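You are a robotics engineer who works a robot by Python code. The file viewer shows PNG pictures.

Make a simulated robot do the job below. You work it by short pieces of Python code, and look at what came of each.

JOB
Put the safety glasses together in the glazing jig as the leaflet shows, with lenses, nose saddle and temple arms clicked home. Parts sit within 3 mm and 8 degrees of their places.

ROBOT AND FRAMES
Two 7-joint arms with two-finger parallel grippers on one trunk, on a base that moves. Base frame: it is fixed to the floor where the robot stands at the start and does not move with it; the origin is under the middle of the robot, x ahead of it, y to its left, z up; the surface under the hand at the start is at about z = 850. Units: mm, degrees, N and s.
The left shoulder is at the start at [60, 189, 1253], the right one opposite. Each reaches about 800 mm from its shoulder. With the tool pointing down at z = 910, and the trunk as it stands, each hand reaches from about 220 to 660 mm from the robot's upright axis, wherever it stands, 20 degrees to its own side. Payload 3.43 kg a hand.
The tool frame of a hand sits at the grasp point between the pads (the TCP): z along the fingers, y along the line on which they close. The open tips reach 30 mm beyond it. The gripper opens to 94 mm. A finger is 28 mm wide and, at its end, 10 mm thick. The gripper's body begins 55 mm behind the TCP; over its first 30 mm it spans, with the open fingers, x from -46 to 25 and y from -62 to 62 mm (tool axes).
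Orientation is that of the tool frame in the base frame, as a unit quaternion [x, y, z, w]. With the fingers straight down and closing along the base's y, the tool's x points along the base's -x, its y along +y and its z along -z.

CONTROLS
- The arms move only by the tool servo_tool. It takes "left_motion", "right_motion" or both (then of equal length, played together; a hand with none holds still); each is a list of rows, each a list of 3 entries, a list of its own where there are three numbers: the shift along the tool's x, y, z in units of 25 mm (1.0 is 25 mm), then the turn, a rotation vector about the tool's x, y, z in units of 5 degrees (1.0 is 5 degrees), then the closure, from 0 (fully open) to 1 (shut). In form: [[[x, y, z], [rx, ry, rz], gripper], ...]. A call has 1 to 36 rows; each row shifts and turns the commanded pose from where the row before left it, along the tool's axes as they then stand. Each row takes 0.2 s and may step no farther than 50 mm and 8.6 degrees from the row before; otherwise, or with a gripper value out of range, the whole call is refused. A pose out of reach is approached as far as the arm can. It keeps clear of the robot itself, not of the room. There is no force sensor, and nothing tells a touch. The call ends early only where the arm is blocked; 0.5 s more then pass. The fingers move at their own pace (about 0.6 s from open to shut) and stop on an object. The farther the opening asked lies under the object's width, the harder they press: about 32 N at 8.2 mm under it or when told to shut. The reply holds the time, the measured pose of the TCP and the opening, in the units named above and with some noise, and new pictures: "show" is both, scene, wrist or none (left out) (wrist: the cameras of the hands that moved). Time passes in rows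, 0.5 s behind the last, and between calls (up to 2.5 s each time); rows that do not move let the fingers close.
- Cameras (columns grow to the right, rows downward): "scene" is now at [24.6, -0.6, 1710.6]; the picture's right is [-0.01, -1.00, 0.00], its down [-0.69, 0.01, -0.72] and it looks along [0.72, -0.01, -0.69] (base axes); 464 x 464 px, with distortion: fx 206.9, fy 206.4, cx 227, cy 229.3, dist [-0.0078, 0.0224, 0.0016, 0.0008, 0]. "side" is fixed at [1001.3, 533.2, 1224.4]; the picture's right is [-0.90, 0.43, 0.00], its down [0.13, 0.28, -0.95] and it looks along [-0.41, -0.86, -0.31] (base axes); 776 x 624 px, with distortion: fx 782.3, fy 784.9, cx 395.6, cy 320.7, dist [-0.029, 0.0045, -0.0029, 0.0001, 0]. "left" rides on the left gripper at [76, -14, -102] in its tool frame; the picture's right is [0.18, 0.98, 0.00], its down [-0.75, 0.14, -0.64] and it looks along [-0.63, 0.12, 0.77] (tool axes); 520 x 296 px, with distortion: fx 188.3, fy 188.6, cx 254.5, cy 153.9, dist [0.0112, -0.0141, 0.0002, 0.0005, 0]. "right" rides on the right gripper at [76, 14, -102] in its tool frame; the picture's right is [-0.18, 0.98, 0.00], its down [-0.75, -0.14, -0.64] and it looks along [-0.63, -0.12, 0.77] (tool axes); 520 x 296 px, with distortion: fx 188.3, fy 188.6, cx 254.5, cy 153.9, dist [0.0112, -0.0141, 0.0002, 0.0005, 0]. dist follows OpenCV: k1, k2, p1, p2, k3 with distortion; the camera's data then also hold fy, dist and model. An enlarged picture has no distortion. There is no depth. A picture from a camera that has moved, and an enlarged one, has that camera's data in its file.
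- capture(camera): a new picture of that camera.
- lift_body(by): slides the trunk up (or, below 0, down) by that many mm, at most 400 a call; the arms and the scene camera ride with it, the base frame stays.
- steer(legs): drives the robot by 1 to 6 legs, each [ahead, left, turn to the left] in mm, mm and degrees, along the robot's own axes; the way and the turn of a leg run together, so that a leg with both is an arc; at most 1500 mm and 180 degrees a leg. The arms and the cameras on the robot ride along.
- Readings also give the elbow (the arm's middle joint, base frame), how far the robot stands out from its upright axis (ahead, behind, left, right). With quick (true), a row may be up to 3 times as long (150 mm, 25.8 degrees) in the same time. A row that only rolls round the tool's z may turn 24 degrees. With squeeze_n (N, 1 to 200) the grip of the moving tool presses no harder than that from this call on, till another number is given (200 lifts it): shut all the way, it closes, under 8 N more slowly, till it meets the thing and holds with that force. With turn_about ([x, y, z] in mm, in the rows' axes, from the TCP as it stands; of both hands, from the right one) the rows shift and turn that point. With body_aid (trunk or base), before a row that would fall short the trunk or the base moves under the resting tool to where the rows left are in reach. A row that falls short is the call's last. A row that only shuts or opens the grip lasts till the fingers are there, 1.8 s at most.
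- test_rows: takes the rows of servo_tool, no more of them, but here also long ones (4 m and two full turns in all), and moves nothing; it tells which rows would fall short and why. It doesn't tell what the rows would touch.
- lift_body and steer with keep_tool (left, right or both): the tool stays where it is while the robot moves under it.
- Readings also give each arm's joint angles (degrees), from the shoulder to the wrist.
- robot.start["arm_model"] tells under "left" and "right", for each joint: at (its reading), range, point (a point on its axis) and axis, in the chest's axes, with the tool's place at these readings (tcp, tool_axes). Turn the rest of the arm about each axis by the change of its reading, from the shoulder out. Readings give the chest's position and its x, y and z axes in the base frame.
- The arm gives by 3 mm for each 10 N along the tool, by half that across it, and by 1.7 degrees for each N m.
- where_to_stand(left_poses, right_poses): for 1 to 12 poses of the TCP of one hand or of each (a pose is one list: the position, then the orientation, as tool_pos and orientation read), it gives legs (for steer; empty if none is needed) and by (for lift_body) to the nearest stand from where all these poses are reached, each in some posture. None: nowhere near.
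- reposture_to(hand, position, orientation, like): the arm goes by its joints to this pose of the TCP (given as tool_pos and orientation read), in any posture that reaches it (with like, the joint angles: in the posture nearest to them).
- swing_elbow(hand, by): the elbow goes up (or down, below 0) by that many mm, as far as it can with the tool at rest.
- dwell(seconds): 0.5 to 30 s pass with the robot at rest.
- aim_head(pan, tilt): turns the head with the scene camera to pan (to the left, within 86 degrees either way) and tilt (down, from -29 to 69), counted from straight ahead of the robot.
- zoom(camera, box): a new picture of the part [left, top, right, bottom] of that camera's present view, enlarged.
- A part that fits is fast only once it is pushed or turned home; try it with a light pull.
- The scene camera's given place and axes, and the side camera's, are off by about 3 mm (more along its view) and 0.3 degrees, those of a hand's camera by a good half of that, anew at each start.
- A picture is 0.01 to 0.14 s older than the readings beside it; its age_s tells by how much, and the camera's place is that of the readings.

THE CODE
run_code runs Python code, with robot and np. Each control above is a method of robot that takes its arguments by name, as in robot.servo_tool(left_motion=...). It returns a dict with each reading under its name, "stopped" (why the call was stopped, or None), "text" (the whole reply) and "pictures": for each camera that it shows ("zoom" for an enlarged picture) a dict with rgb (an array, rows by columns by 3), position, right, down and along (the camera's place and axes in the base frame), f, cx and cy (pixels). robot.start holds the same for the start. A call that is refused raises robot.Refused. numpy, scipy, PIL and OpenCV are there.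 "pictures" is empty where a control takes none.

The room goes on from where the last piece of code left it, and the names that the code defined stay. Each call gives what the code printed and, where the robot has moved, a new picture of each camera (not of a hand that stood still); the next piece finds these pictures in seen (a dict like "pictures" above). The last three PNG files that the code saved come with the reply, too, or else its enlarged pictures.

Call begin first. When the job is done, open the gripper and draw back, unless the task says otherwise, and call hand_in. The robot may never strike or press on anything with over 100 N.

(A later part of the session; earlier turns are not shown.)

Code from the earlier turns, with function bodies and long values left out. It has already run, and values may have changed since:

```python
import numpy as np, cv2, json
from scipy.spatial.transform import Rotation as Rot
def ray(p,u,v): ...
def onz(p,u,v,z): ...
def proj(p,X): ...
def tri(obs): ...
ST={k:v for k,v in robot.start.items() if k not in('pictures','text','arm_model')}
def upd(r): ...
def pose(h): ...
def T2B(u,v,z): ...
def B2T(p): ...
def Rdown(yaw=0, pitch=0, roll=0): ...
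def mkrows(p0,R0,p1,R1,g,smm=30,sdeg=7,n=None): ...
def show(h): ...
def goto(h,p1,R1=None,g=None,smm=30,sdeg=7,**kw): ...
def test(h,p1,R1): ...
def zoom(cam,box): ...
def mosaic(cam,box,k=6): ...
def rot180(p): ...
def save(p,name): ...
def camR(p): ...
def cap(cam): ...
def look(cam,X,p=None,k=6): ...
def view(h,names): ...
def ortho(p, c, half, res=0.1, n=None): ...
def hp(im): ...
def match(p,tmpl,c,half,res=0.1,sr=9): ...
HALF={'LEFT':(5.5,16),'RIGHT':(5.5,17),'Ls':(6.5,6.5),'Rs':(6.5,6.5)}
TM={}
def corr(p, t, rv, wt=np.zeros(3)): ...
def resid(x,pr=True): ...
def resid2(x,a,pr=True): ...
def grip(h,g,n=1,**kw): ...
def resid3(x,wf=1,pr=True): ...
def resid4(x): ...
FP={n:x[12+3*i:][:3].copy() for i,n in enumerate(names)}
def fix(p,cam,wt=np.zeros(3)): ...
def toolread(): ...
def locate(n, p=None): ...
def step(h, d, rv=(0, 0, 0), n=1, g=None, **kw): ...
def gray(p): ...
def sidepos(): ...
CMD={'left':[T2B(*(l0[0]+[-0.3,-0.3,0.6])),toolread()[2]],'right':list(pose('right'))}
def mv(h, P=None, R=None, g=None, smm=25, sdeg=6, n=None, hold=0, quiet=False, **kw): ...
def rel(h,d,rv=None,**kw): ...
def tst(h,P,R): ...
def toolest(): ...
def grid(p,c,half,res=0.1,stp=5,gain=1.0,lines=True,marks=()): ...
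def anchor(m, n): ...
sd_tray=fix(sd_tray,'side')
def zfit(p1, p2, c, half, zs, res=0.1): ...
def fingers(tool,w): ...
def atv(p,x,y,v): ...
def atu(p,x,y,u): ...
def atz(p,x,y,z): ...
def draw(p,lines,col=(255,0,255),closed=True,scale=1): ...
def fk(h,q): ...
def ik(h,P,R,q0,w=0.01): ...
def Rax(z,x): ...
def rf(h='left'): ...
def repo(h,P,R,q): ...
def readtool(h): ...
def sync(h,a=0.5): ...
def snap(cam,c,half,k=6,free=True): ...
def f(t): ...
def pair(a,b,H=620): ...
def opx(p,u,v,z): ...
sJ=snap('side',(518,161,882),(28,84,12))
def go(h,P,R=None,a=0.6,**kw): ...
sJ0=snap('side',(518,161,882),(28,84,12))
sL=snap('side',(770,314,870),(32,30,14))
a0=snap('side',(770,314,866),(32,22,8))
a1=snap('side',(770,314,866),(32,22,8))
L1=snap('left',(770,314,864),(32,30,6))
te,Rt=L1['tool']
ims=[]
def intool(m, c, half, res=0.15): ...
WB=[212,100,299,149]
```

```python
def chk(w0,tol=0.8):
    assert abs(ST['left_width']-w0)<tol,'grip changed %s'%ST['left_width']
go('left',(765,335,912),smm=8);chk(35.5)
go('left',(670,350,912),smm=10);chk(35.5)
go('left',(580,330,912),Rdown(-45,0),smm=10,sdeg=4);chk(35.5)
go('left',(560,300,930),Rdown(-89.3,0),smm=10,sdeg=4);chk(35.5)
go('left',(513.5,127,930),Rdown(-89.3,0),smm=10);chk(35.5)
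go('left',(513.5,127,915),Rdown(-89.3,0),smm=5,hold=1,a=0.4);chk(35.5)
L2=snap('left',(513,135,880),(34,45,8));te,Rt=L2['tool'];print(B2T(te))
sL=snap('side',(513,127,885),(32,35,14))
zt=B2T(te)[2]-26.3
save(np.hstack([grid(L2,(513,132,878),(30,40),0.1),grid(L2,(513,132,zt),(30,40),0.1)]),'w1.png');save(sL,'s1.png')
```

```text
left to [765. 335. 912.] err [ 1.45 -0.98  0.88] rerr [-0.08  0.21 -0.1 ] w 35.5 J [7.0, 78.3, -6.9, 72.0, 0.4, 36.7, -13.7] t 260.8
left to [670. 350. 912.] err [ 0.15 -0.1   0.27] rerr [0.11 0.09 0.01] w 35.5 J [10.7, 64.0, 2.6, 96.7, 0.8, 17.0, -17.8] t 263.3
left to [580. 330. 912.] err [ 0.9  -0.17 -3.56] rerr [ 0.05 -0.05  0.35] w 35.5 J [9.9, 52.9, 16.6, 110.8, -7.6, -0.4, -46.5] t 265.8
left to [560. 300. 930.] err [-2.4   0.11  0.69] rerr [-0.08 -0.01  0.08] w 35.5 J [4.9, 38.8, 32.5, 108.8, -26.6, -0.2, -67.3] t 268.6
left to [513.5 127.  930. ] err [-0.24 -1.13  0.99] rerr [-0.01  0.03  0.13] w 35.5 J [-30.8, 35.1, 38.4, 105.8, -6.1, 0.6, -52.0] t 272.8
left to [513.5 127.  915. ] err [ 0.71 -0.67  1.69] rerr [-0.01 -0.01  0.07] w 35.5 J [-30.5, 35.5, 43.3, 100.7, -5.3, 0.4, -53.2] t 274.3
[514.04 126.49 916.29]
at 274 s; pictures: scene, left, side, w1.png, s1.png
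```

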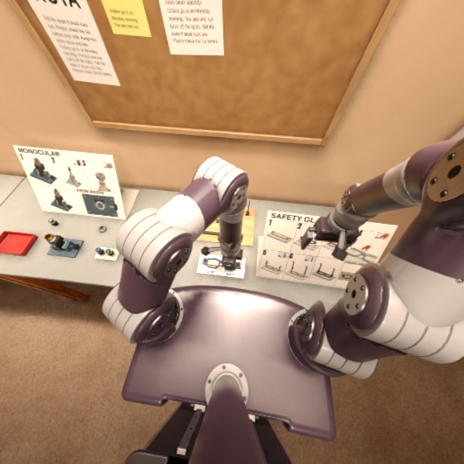

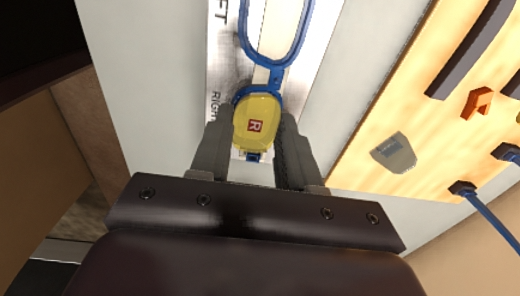

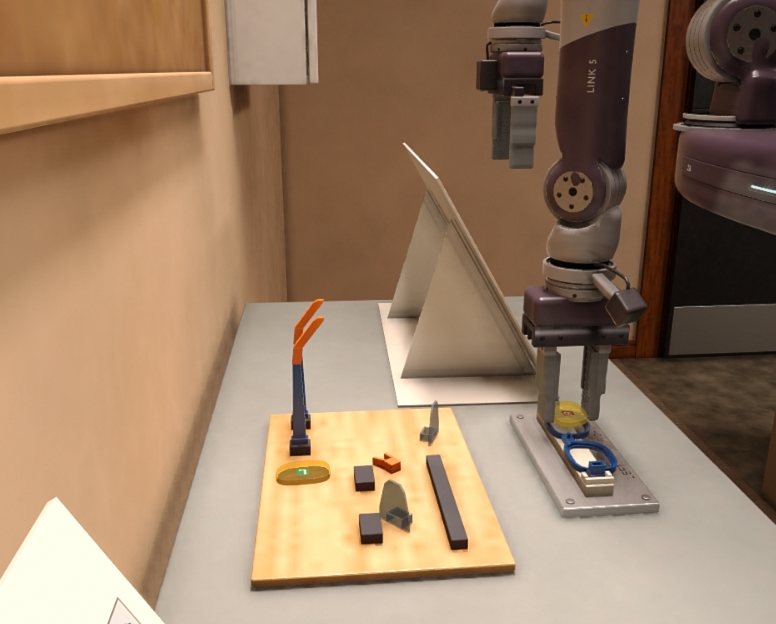

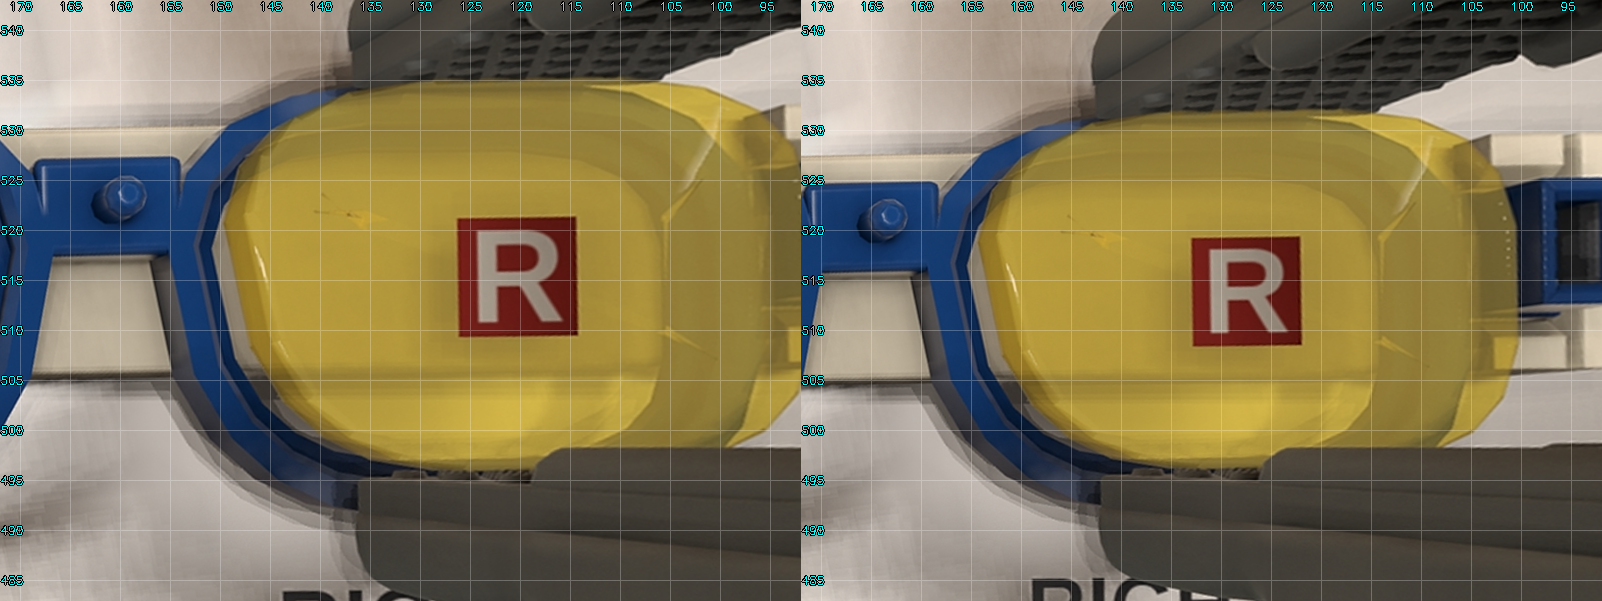

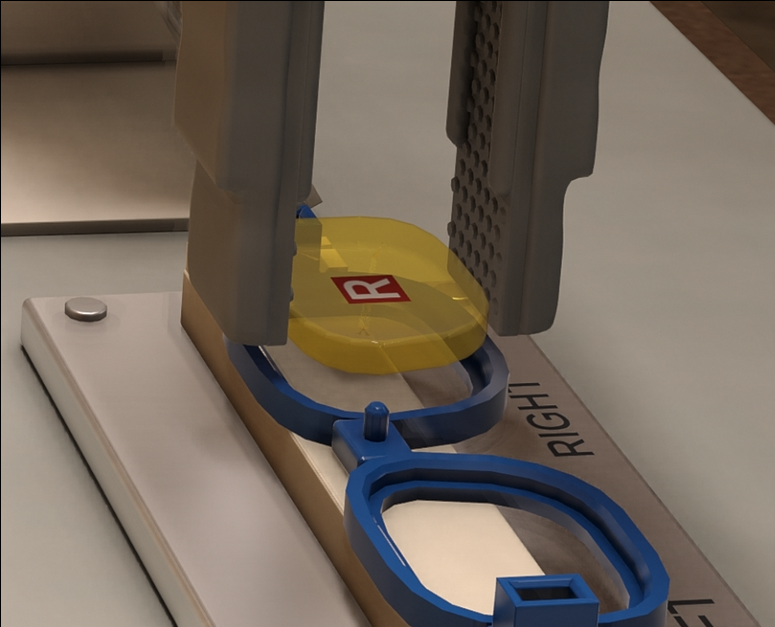

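```python
X,e=tri([(L2,*opx(L2,513.9,127.5,zt)),(sL,371,289)]);print('sticker',B2T(X),e,zt)
X,e=tri([(L2,*opx(L2,523.5,159.3,878)),(sL,376,404)]);print('peg',B2T(X),e)
X,e=tri([(L2,*opx(L2,527.3,154.2,878)),(sL,333,420)]);print('bridge corner',B2T(X),e)
rel('left',(-1.2,-0.6,-4.5),n=3,hold=1)
L2=snap('left',(513,135,880),(34,45,8));te,Rt=L2['tool'];print(B2T(te))
sL=snap('side',(513,127,885),(32,35,14))
zt=B2T(te)[2]-26.3
save(np.hstack([grid(L2,(513,132,878),(30,40),0.1),grid(L2,(513,132,zt),(30,40),0.1)]),'w1.png')
z2=look('right',T2B(513,126,880));save(pair(sL,z2),'s1.png')
```

```text
sticker [514.01 126.73 888.62] [0.07, 0.07] 889.9857482221192
peg [522.78 160.91 883.5 ] [0.3, 0.3]
bridge corner [527.65 153.84 877.37] [0.24, 0.24]
left cmd [512.58 126.13 911.18] err [ 1.69  0.03 -0.88] rerr [ 0.    0.   -0.13] w 35.5 J [-30.6, 35.4, 45.0, 99.0, -5.7, 0.4, -52.7] t 275.2
[513.41 125.99 910.83]
at 275 s; pictures: scene, left, side, w1.png, s1.png
```

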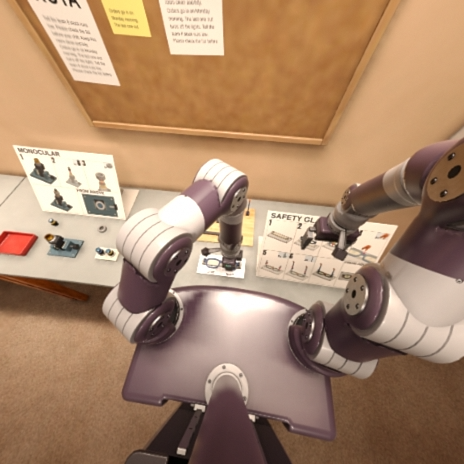

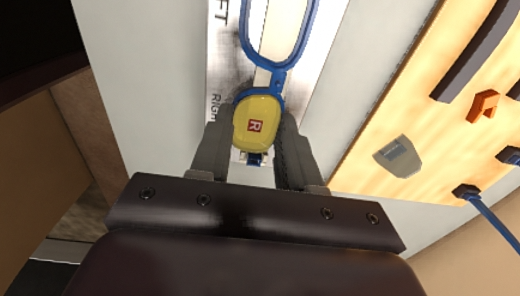

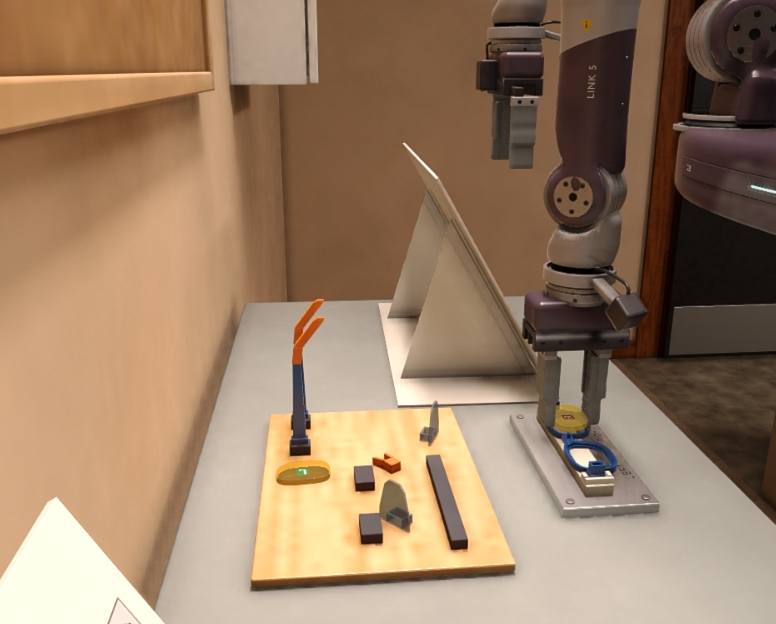

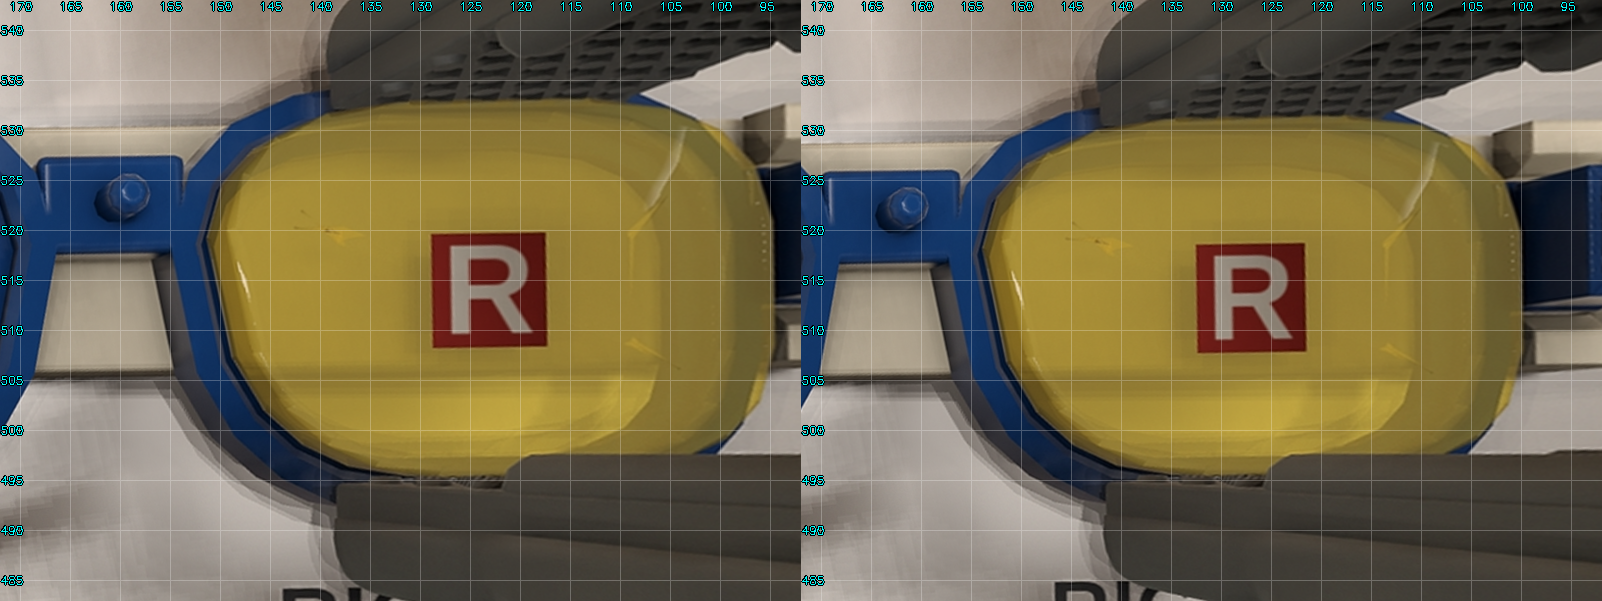

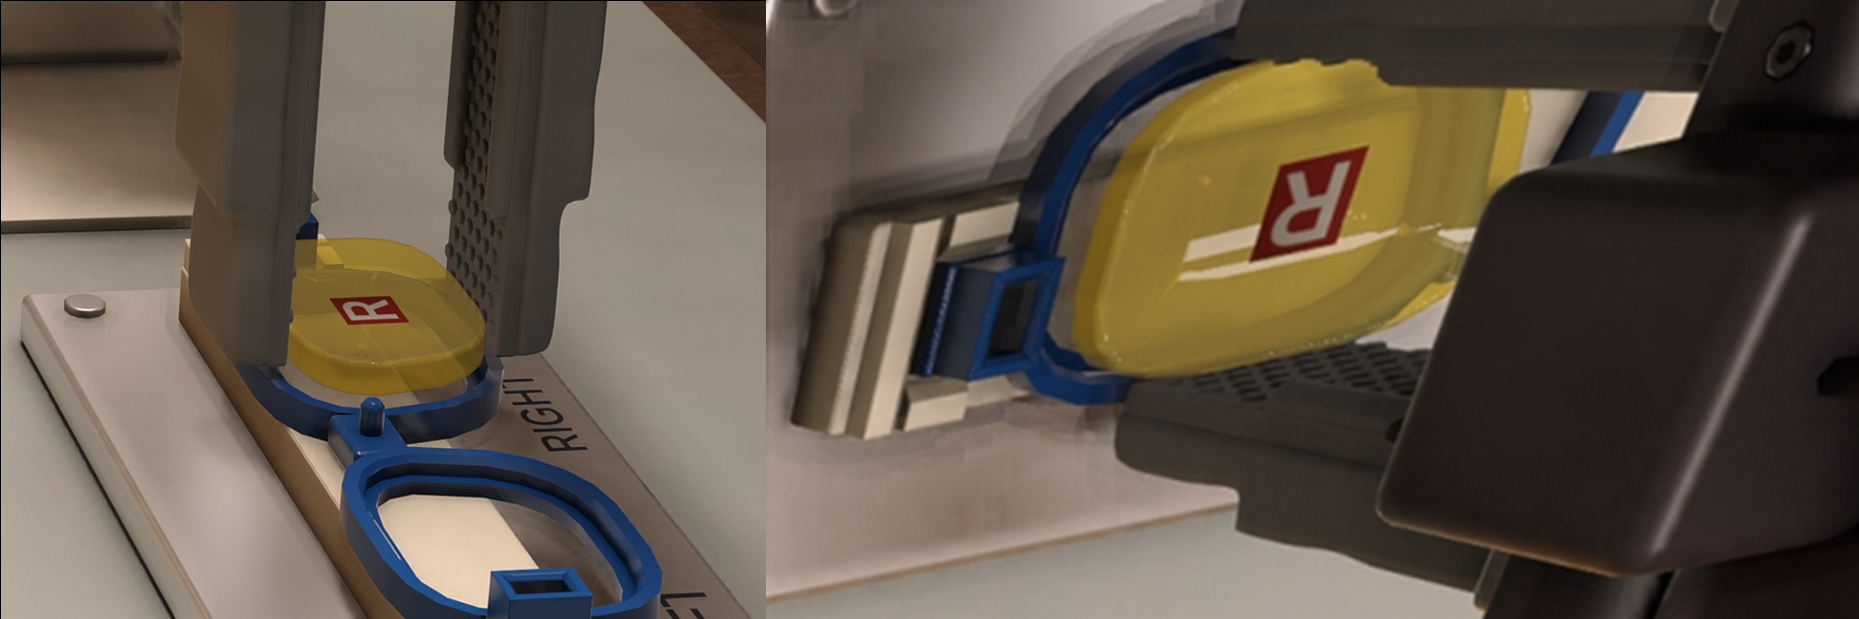

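```python
rel('left',(-0.5,-0.3,-2.6),n=3,hold=1);chk(35.5)
L2=snap('left',(513,135,880),(34,45,8));te,Rt=L2['tool'];print(B2T(te))
sL=snap('side',(513,127,885),(32,35,14))
z2=look('right',T2B(513,126,880))
save(grid(L2,(513,130,878),(26,38),0.07),'w1.png');save(pair(sL['rgb'][150:520,150:600],z2['rgb'][:,:400]),'s1.png')
```

```text
left cmd [512.08 125.83 908.58] err [ 1.55 -0.23  0.22] rerr [ 0.1  -0.06 -0.13] w 35.5 J [-30.7, 35.2, 46.4, 97.7, -6.0, 0.6, -52.3] t 276.1
[512.7  125.5  908.31]
at 276 s; pictures: scene, side, w1.png, s1.png
```

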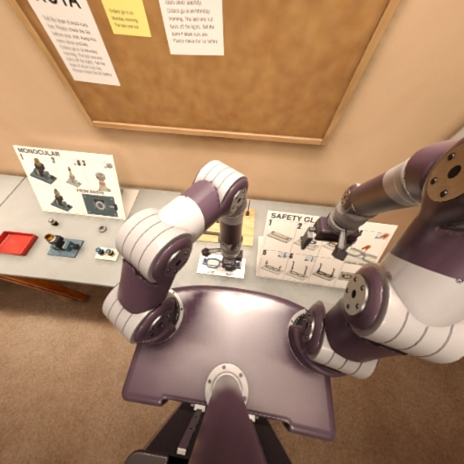

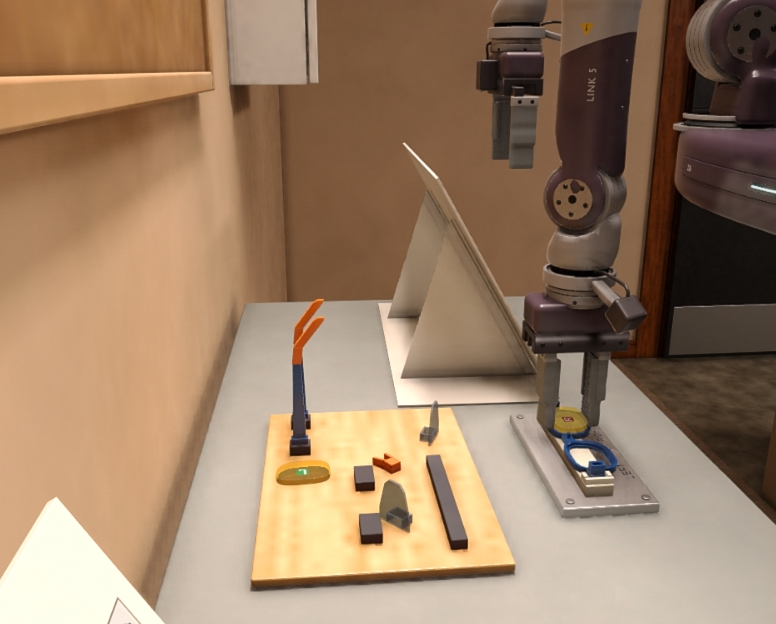

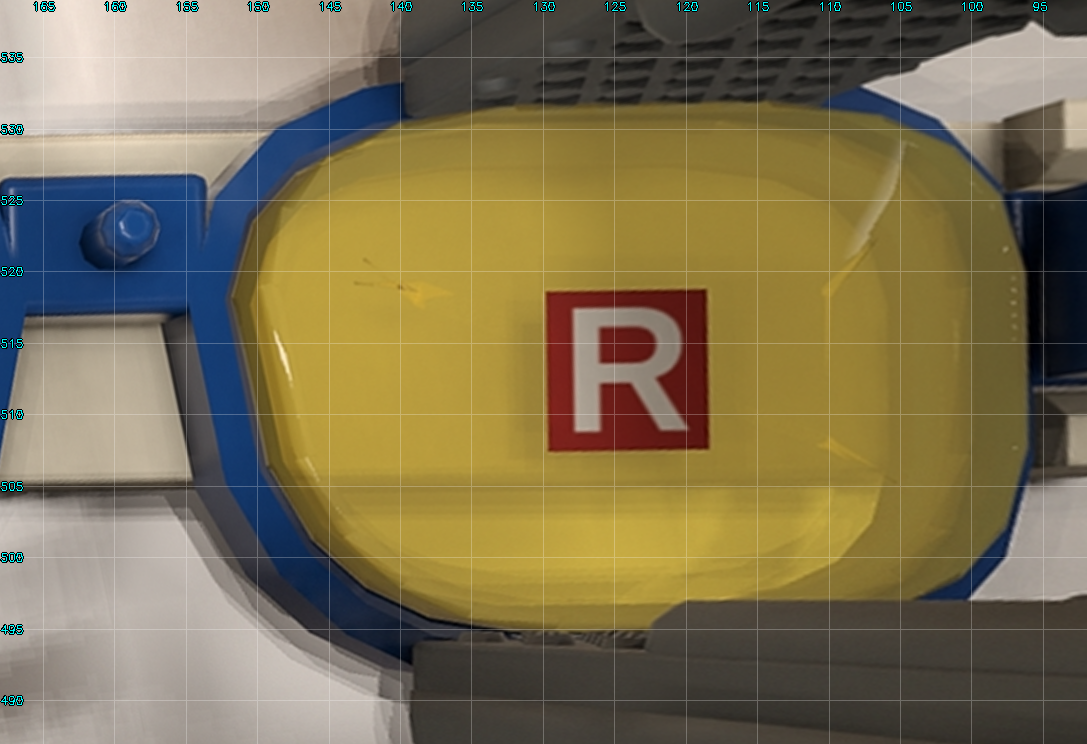

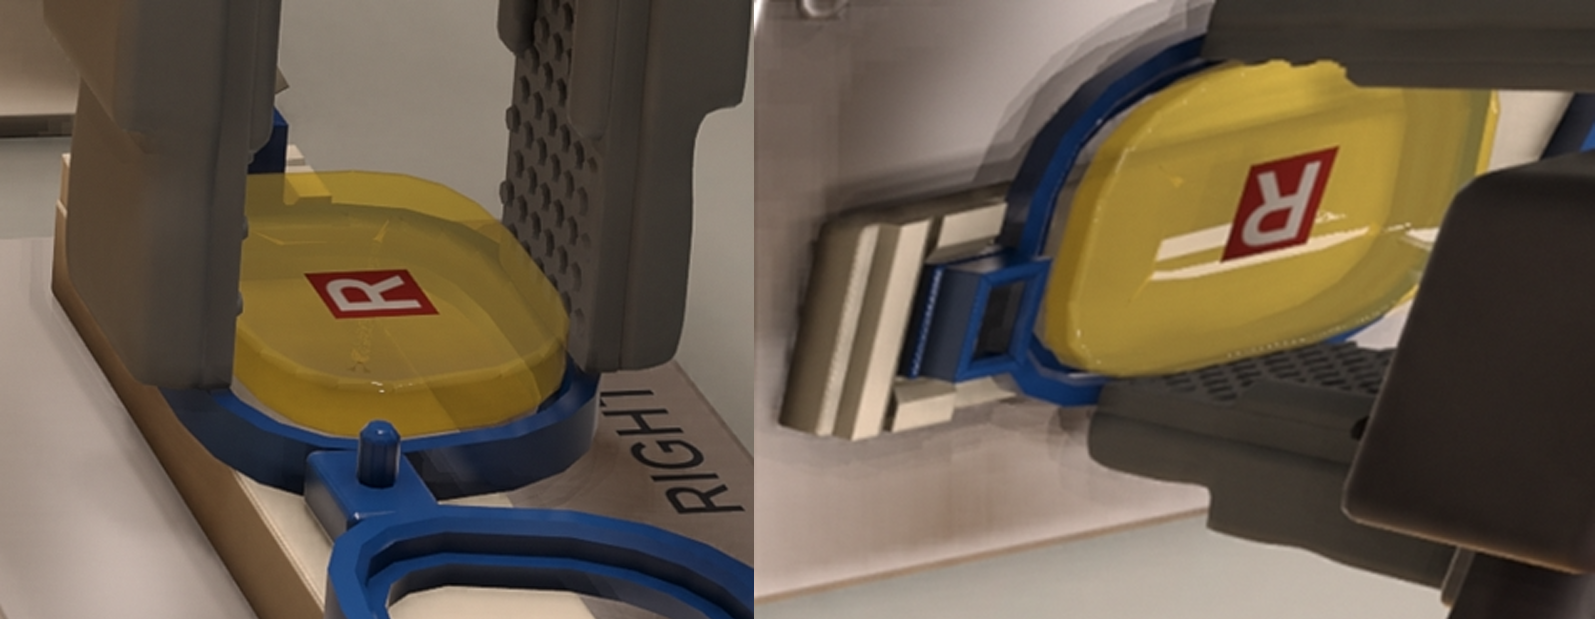

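```python
rel('left',(0,-0.4,-1.0),n=1,hold=1);print(ST['left_width'])
s0=snap('side',(513,127,885),(32,35,14))
grip('left',1-39/94,3);grip('left',1-44/94,2,squeeze_n=200)
rel('left',(0,0,14),n=3)
sL=snap('side',(513,127,885),(32,35,14))
L2=snap('left',(513,135,880),(34,45,8))
z2=look('right',T2B(513,126,880))
save(grid(L2,(513,130,878),(26,38),0.08),'w1.png');save(pair(s0['rgb'][150:520,150:600],sL['rgb'][150:520,150:600]),'s1.png')
```

```text
left cmd [512.08 125.43 907.58] err [ 1.2  -0.07  1.22] rerr [ 0.1  -0.06 -0.06] w 35.5 J [-30.8, 34.6, 47.4, 97.0, -6.1, 0.9, -51.9] t 276.7
35.5
left cmd [512.08 125.43 921.58] err [-0.51  1.11 -2.18] rerr [-0.03 -0.25  0.03] w 44.1 J [-30.8, 32.3, 46.9, 99.5, -5.8, 1.0, -52.3] t 279.3
at 279 s; pictures: scene, left, side, w1.png, s1.png
```

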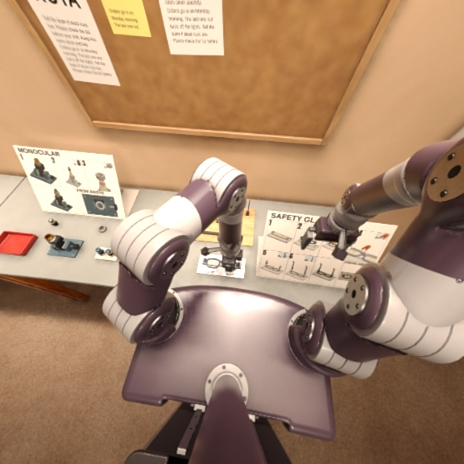

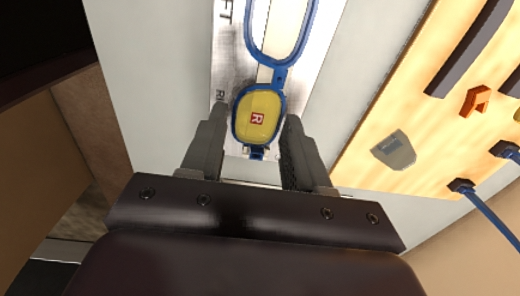

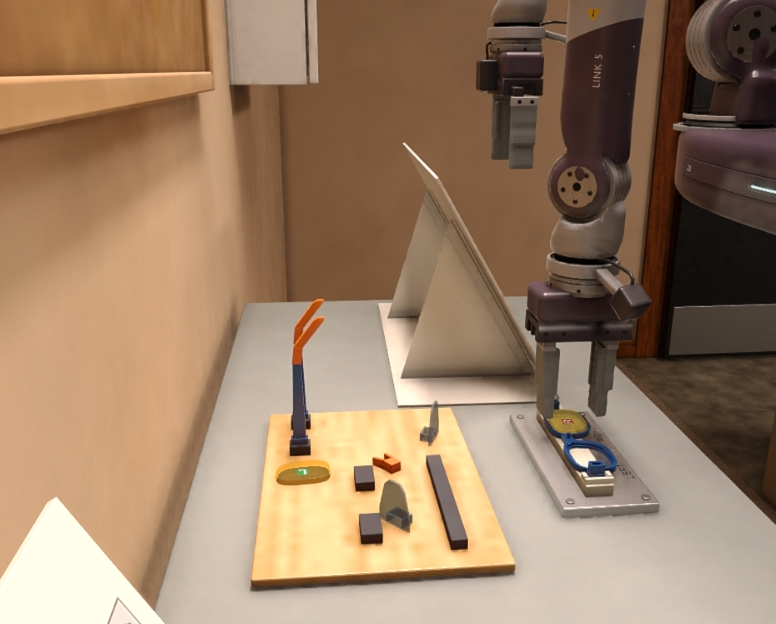

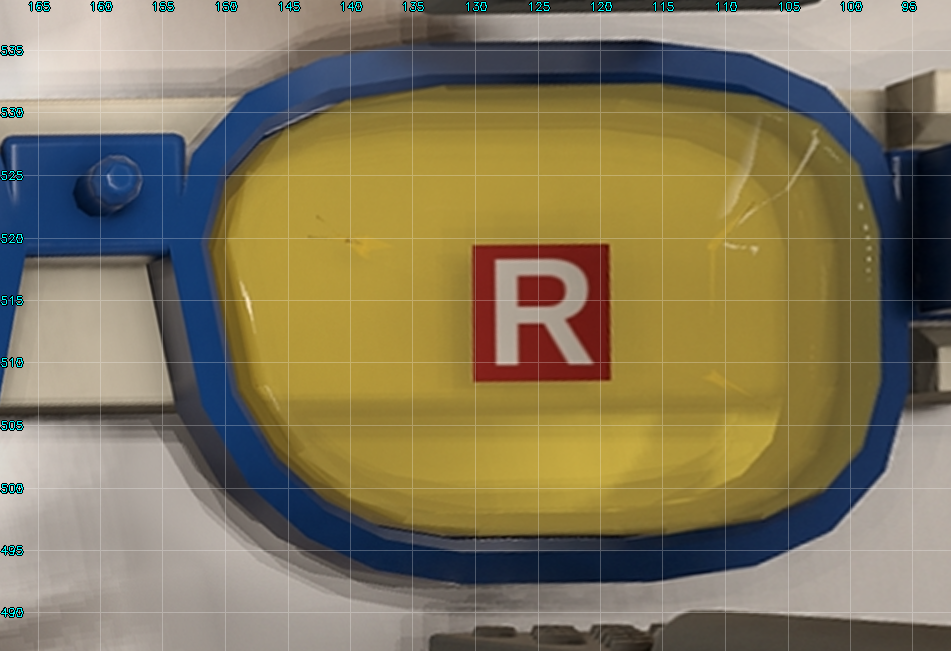

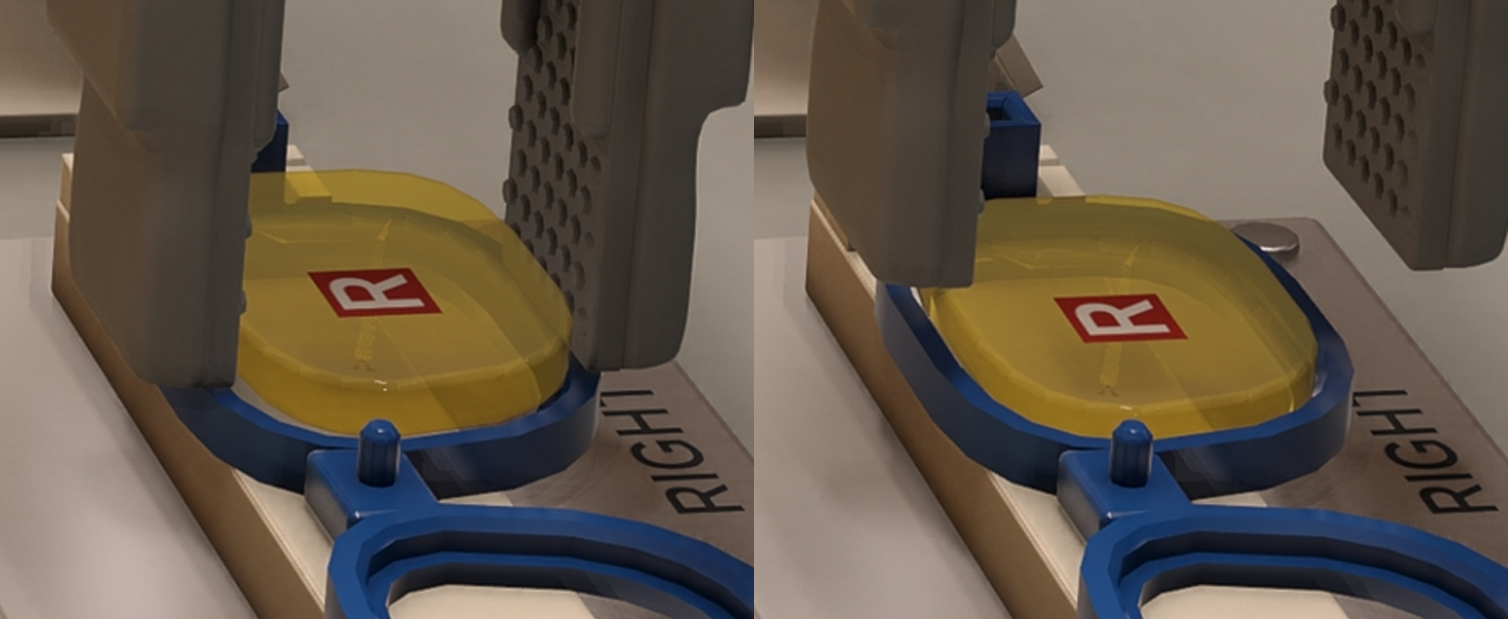

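```python
X,e=tri([(L2,*opx(L2,514.1,124.7,878)),(sL,150+(1120-754)/1.676,150+318/1.676)]);print('sticker',B2T(X),e)
grip('left',1.0,2)
go('left',(515,126,915),n=2,hold=1,a=0.4)
SBX=[545,395,610,447]
def sz(): return fix(zoom('side',[505,370,634,474]),'side')
seq=[sz()]
for z in (911,909,907,905,903):
    mv('left',(515,126,z),n=2,hold=1);seq.append(sz())
def crop(p,c,w=190,h=150,k=1.4):
    u,v=proj(p,T2B(*c))[0];u,v=int(u),int(v)
    return cv2.resize(p['rgb'][max(v-h,0):v+h,max(u-w,0):u+w],None,fx=k,fy=k,interpolation=cv2.INTER_CUBIC)
def sheet(seq,c,cols=3,**kw):
    ims=[crop(p,c,**kw) for p in seq];ims+=[np.zeros_like(ims[0])]*(-len(ims)%cols)
    return np.vstack([np.hstack(ims[i:i+cols]) for i in range(0,len(ims),cols)])
save(sheet(seq,(513,130,880),w=160,h=120,k=1.6),'s1.png')
```

```text
sticker [513.67 125.25 878.52] [0.42, 0.42]
left to [515. 126. 915.] err [ 0.82 -0.51 -1.59] rerr [ 0.09 -0.23  0.04] w 0.0 J [-30.5, 34.0, 46.3, 98.3, -5.9, 1.2, -52.6] t 281.1
left cmd [515. 126. 911.] err [0.81 0.62 0.3 ] rerr [-0.07 -0.16  0.02] w 0.0 J [-30.3, 34.3, 46.9, 97.7, -6.1, 1.0, -52.5] t 281.7
left cmd [515. 126. 909.] err [0.75 0.49 2.2 ] rerr [ 0.09 -0.13  0.02] w 0.0 J [-30.4, 34.1, 47.2, 97.3, -6.3, 1.3, -52.2] t 282.4
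left cmd [515. 126. 907.] err [0.75 0.49 4.2 ] rerr [ 0.09 -0.13  0.02] w 0.0 J [-30.3, 33.9, 47.6, 96.8, -6.6, 1.5, -52.0] t 283.1
left cmd [515. 126. 905.] err [0.66 0.45 6.2 ] rerr [ 0.19 -0.19  0.02] w 0.0 J [-30.3, 33.7, 48.0, 96.5, -6.8, 1.6, -51.8] t 283.8
left cmd [515. 126. 903.] err [0.69 0.36 8.1 ] rerr [ 0.19 -0.19  0.02] w 0.0 J [-30.4, 33.5, 48.6, 95.8, -7.0, 2.0, -51.5] t 284.5
at 285 s; pictures: scene, left, side, s1.png
```

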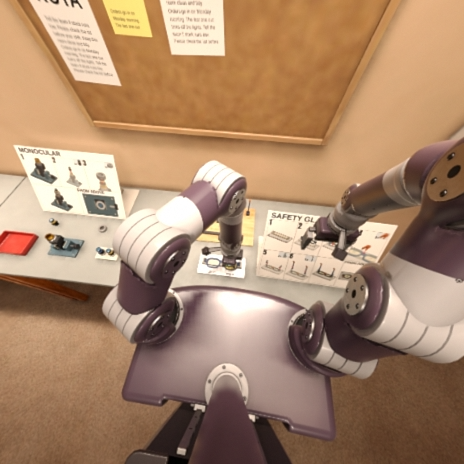

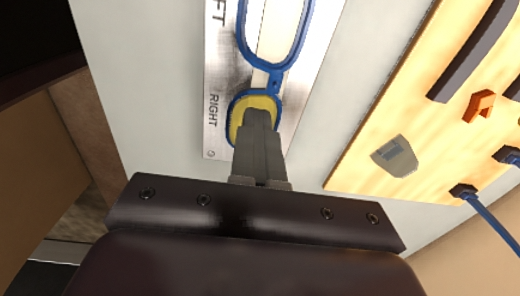

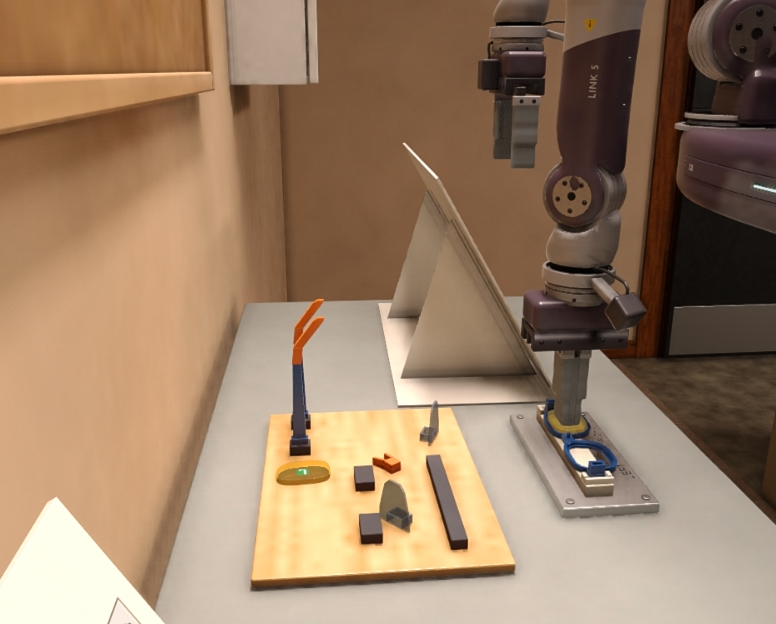

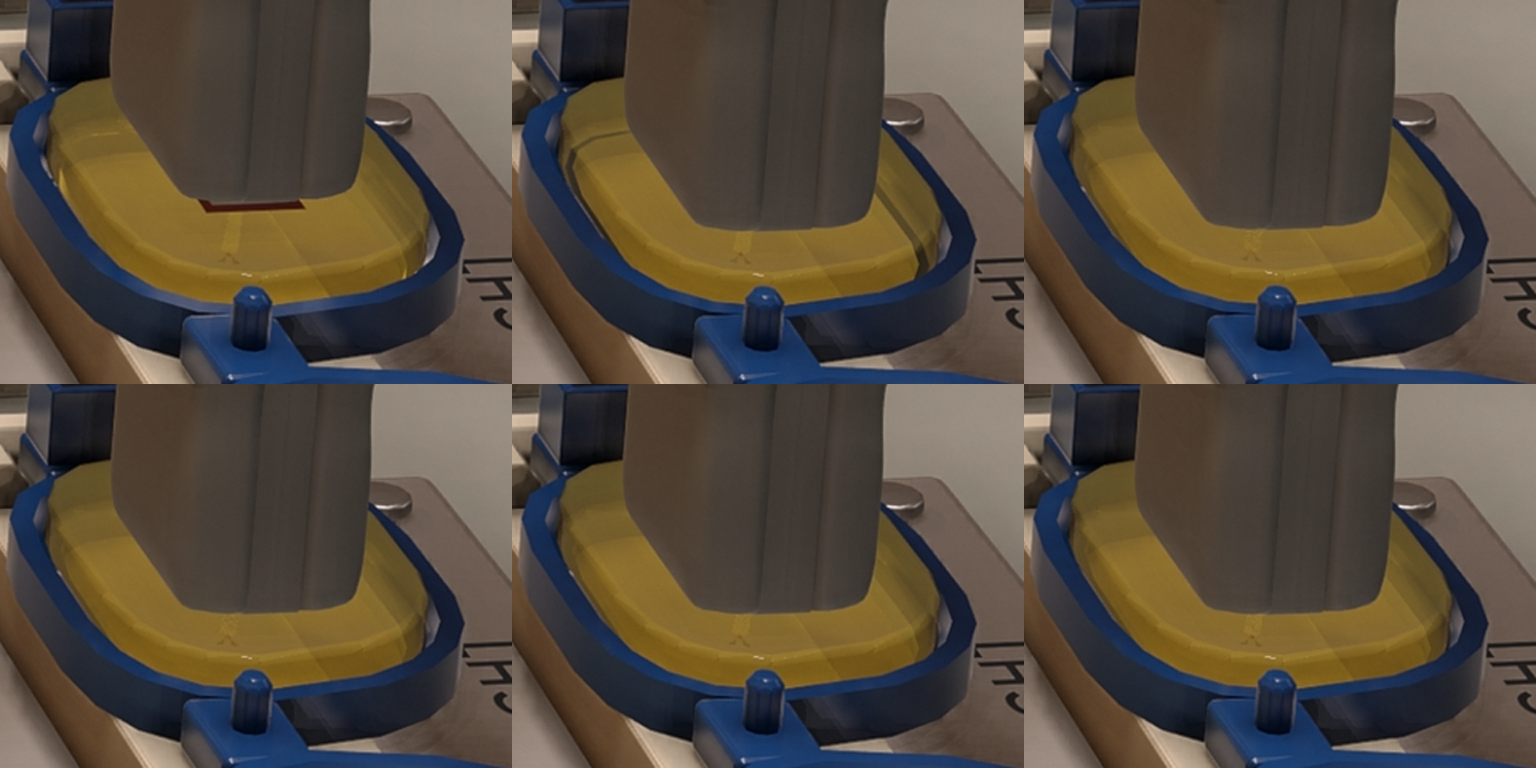

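```python
mv('left',(515,126,901),n=2,hold=2)
mv('left',(515,126,918),n=5)
seq=[sz()]
go('left',(513,125.5,918),g=1-44/94,n=1,hold=2,a=0.4)
mv('left',(513,125.5,908.7),n=3,hold=1);seq.append(sz())
grip('left',1.0,1,squeeze_n=4);upd(robot.dwell(seconds=1.0));show('left');seq.append(sz())
rel('left',(0,0,2.5),n=3,hold=1);seq.append(sz())
save(sheet(seq,(513,135,880),cols=2,w=210,h=140,k=1.7),'s1.png')
```

```text
left cmd [515. 126. 901.] err [ 0.69  0.36 10.1 ] rerr [ 0.19 -0.19  0.02] w 0.0 J [-30.4, 33.3, 48.9, 95.6, -7.1, 2.2, -51.3] t 285.4
left cmd [515. 126. 918.] err [-0.02  0.84 -0.8 ] rerr [-0.   -0.06 -0.08] w 0.0 J [-30.5, 33.2, 46.6, 98.6, -5.7, 1.4, -52.7] t 286.7
left to [513.  125.5 918. ] err [-0.79 -0.37 -1.21] rerr [ 0.12  0.01 -0.07] w 44.6 J [-30.8, 33.2, 46.6, 98.8, -5.6, 1.4, -52.6] t 287.4
left cmd [513.  125.5 908.7] err [ 0.61 -0.44 -0.4 ] rerr [0.01 0.03 0.04] w 44.6 J [-30.7, 33.9, 48.2, 96.7, -6.4, 1.1, -51.8] t 288.4
left T [513.94 126.78 908.6 ] z [0.006, 0.001, -1.0] y [1.0, 0.013, 0.006] w 35.5 t 290.8 J [-30.7, 32.4, 50.8, 95.0, -7.6, 1.6, -50.7]
left cmd [513.  125.5 911.2] err [ 1.86  0.23 -1.9 ] rerr [ 0.04 -0.13  0.04] w 35.5 J [-30.7, 32.6, 49.9, 95.7, -7.2, 1.6, -51.1] t 291.7
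at 292 s; pictures: scene, left, side, s1.png
```

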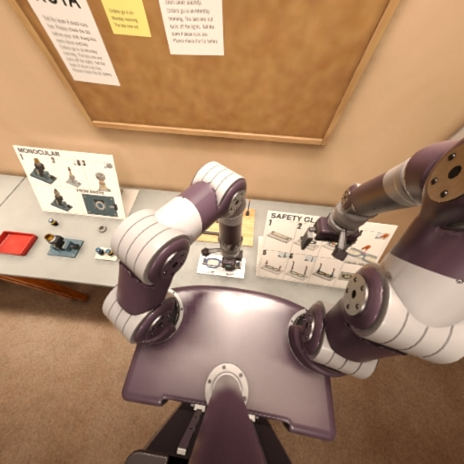

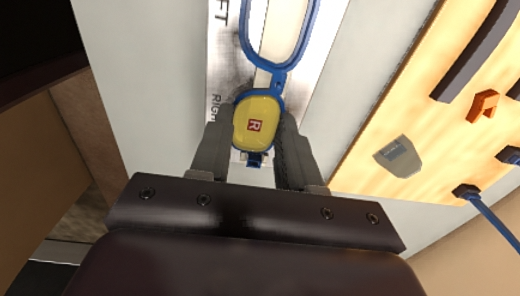

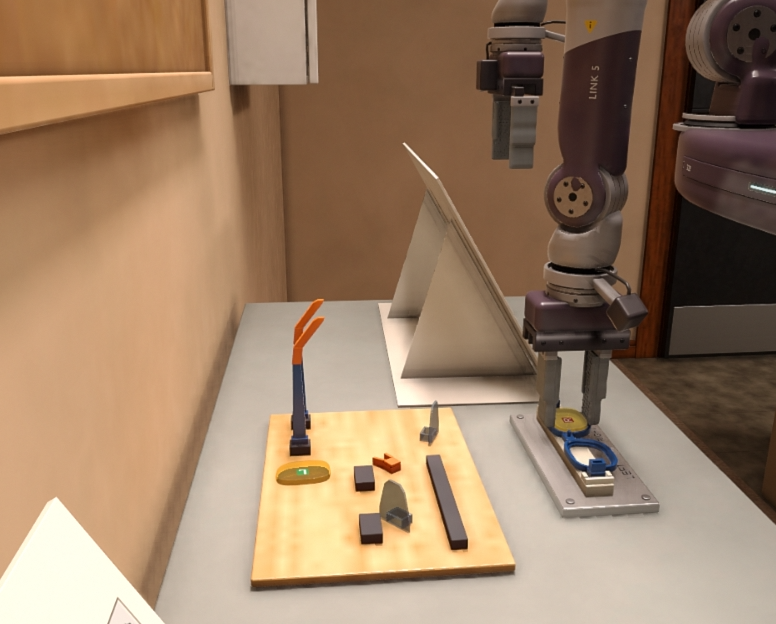

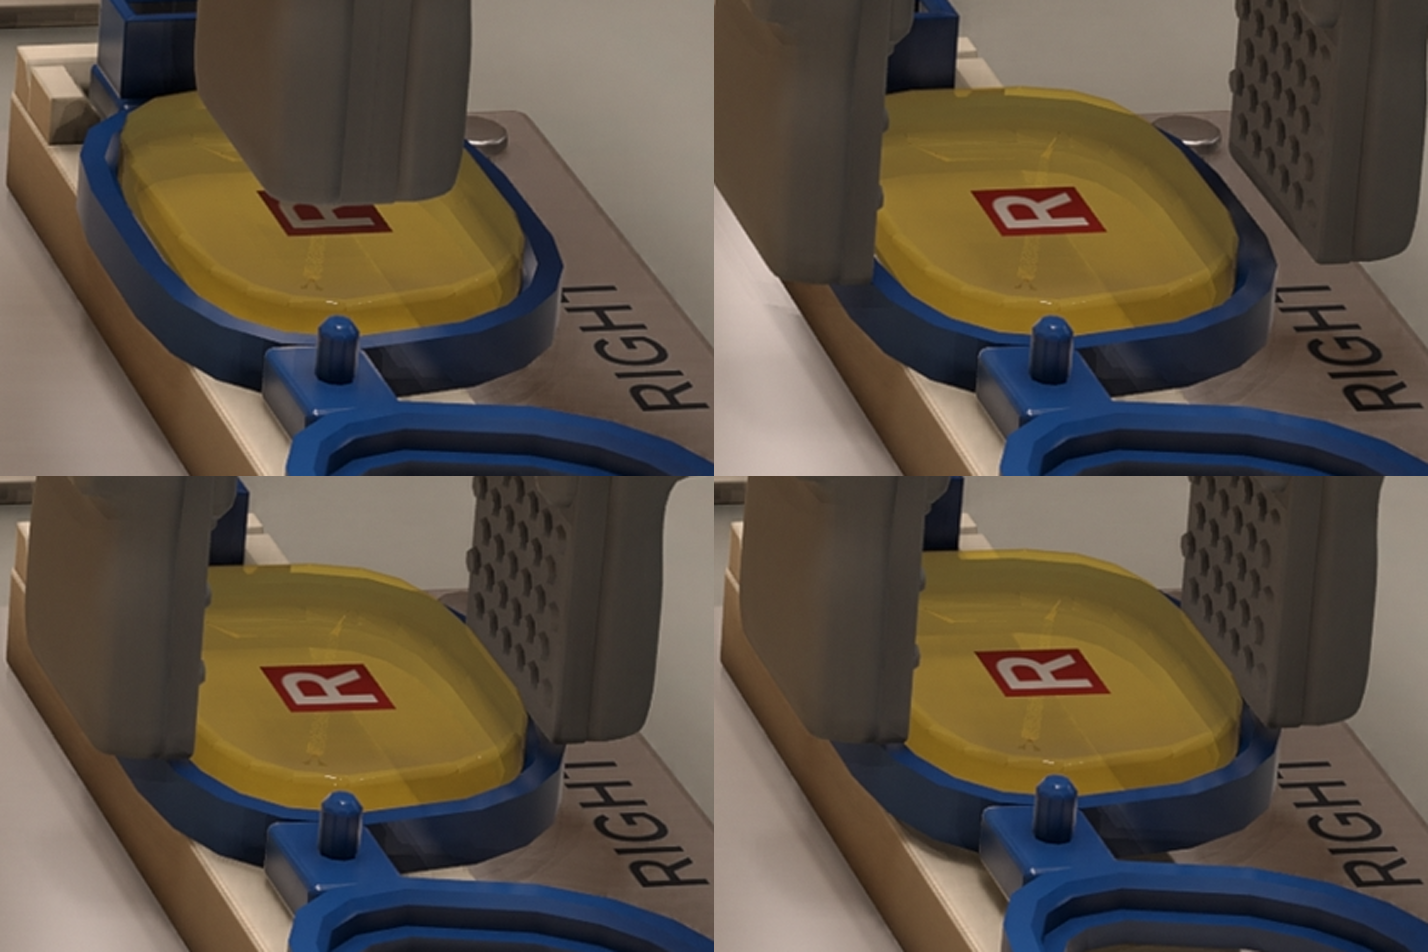

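```python
rel('left',(0,0,-2.7),n=3,hold=1)
grip('left',1-42/94,3,squeeze_n=200)
rel('left',(0,0,25),n=4)
go('left',(560,220,960),Rdown(-45,0))
go('left',(680,225,965),Rdown(5,0),g=1-76/94)
sJ1=snap('side',(518,161,882),(28,84,12))
go('left',(775,222,940),Rdown(5,0),smm=15,hold=1)
L3=snap('left',(786,165,864),(32,45,8));te,Rt=L3['tool'];print(B2T(te))
print(match(L3,TM['Ls'],B2T(FP['Ls']),HALF['Ls'],sr=4),B2T(FP['Ls']))
save(grid(L3,(786,165,866.7),(32,45),0.1),'w1.png');save(pair(sJ0,sJ1),'s1.png')
for nm,uv in dict(a=(287,448),b=(343,447),c=(271,997),d=(396,991),e=(480,165)).items(): print(nm,atv(sd_tray,*uv,137 if nm in'abe' else 142))
```

```text
left cmd [513.  125.5 908.5] err [ 0.95  0.96 -0.2 ] rerr [ 0.04 -0.13  0.04] w 35.5 J [-30.8, 32.7, 50.2, 95.4, -7.2, 1.5, -51.0] t 292.7
left cmd [513.  125.5 933.5] err [-0.3   1.46 -0.8 ] rerr [ 0.04 -0.13  0.04] w 42.5 J [-30.7, 31.1, 44.3, 102.3, -5.2, 2.0, -53.1] t 295.0
left to [560. 220. 960.] err [-0.91  1.49 -1.49] rerr [ 0.05  0.01 -0.08] w 42.5 J [-10.2, 27.5, 41.8, 103.9, -0.1, 6.8, -34.5] t 297.4
left to [680. 225. 965.] err [-0.76 -1.94  0.1 ] rerr [ 0.03 -0.09 -0.05] w 76.6 J [-7.0, 42.1, 29.9, 81.8, -0.3, 25.9, 12.6] t 299.7
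left to [775. 222. 940.] err [1.52 1.73 2.07] rerr [ 0.1  -0.09 -0.18] w 76.6 J [-5.6, 64.3, 17.0, 56.0, -0.2, 42.5, 10.9] t 301.5
[776.28 223.45 941.73]
(array([785.14, 182.79, 864.8 ]), 0.8879479765892029) [785.58 183.3  864.8 ]
a [793.27 137.   955.69]
b [784.32 137.   955.56]
c [799.64 142.   860.38]
d [778.99 142.   860.54]
e [ 760.97  137.   1002.53]
at 301 s; pictures: scene, left, side, w1.png, s1.png
```

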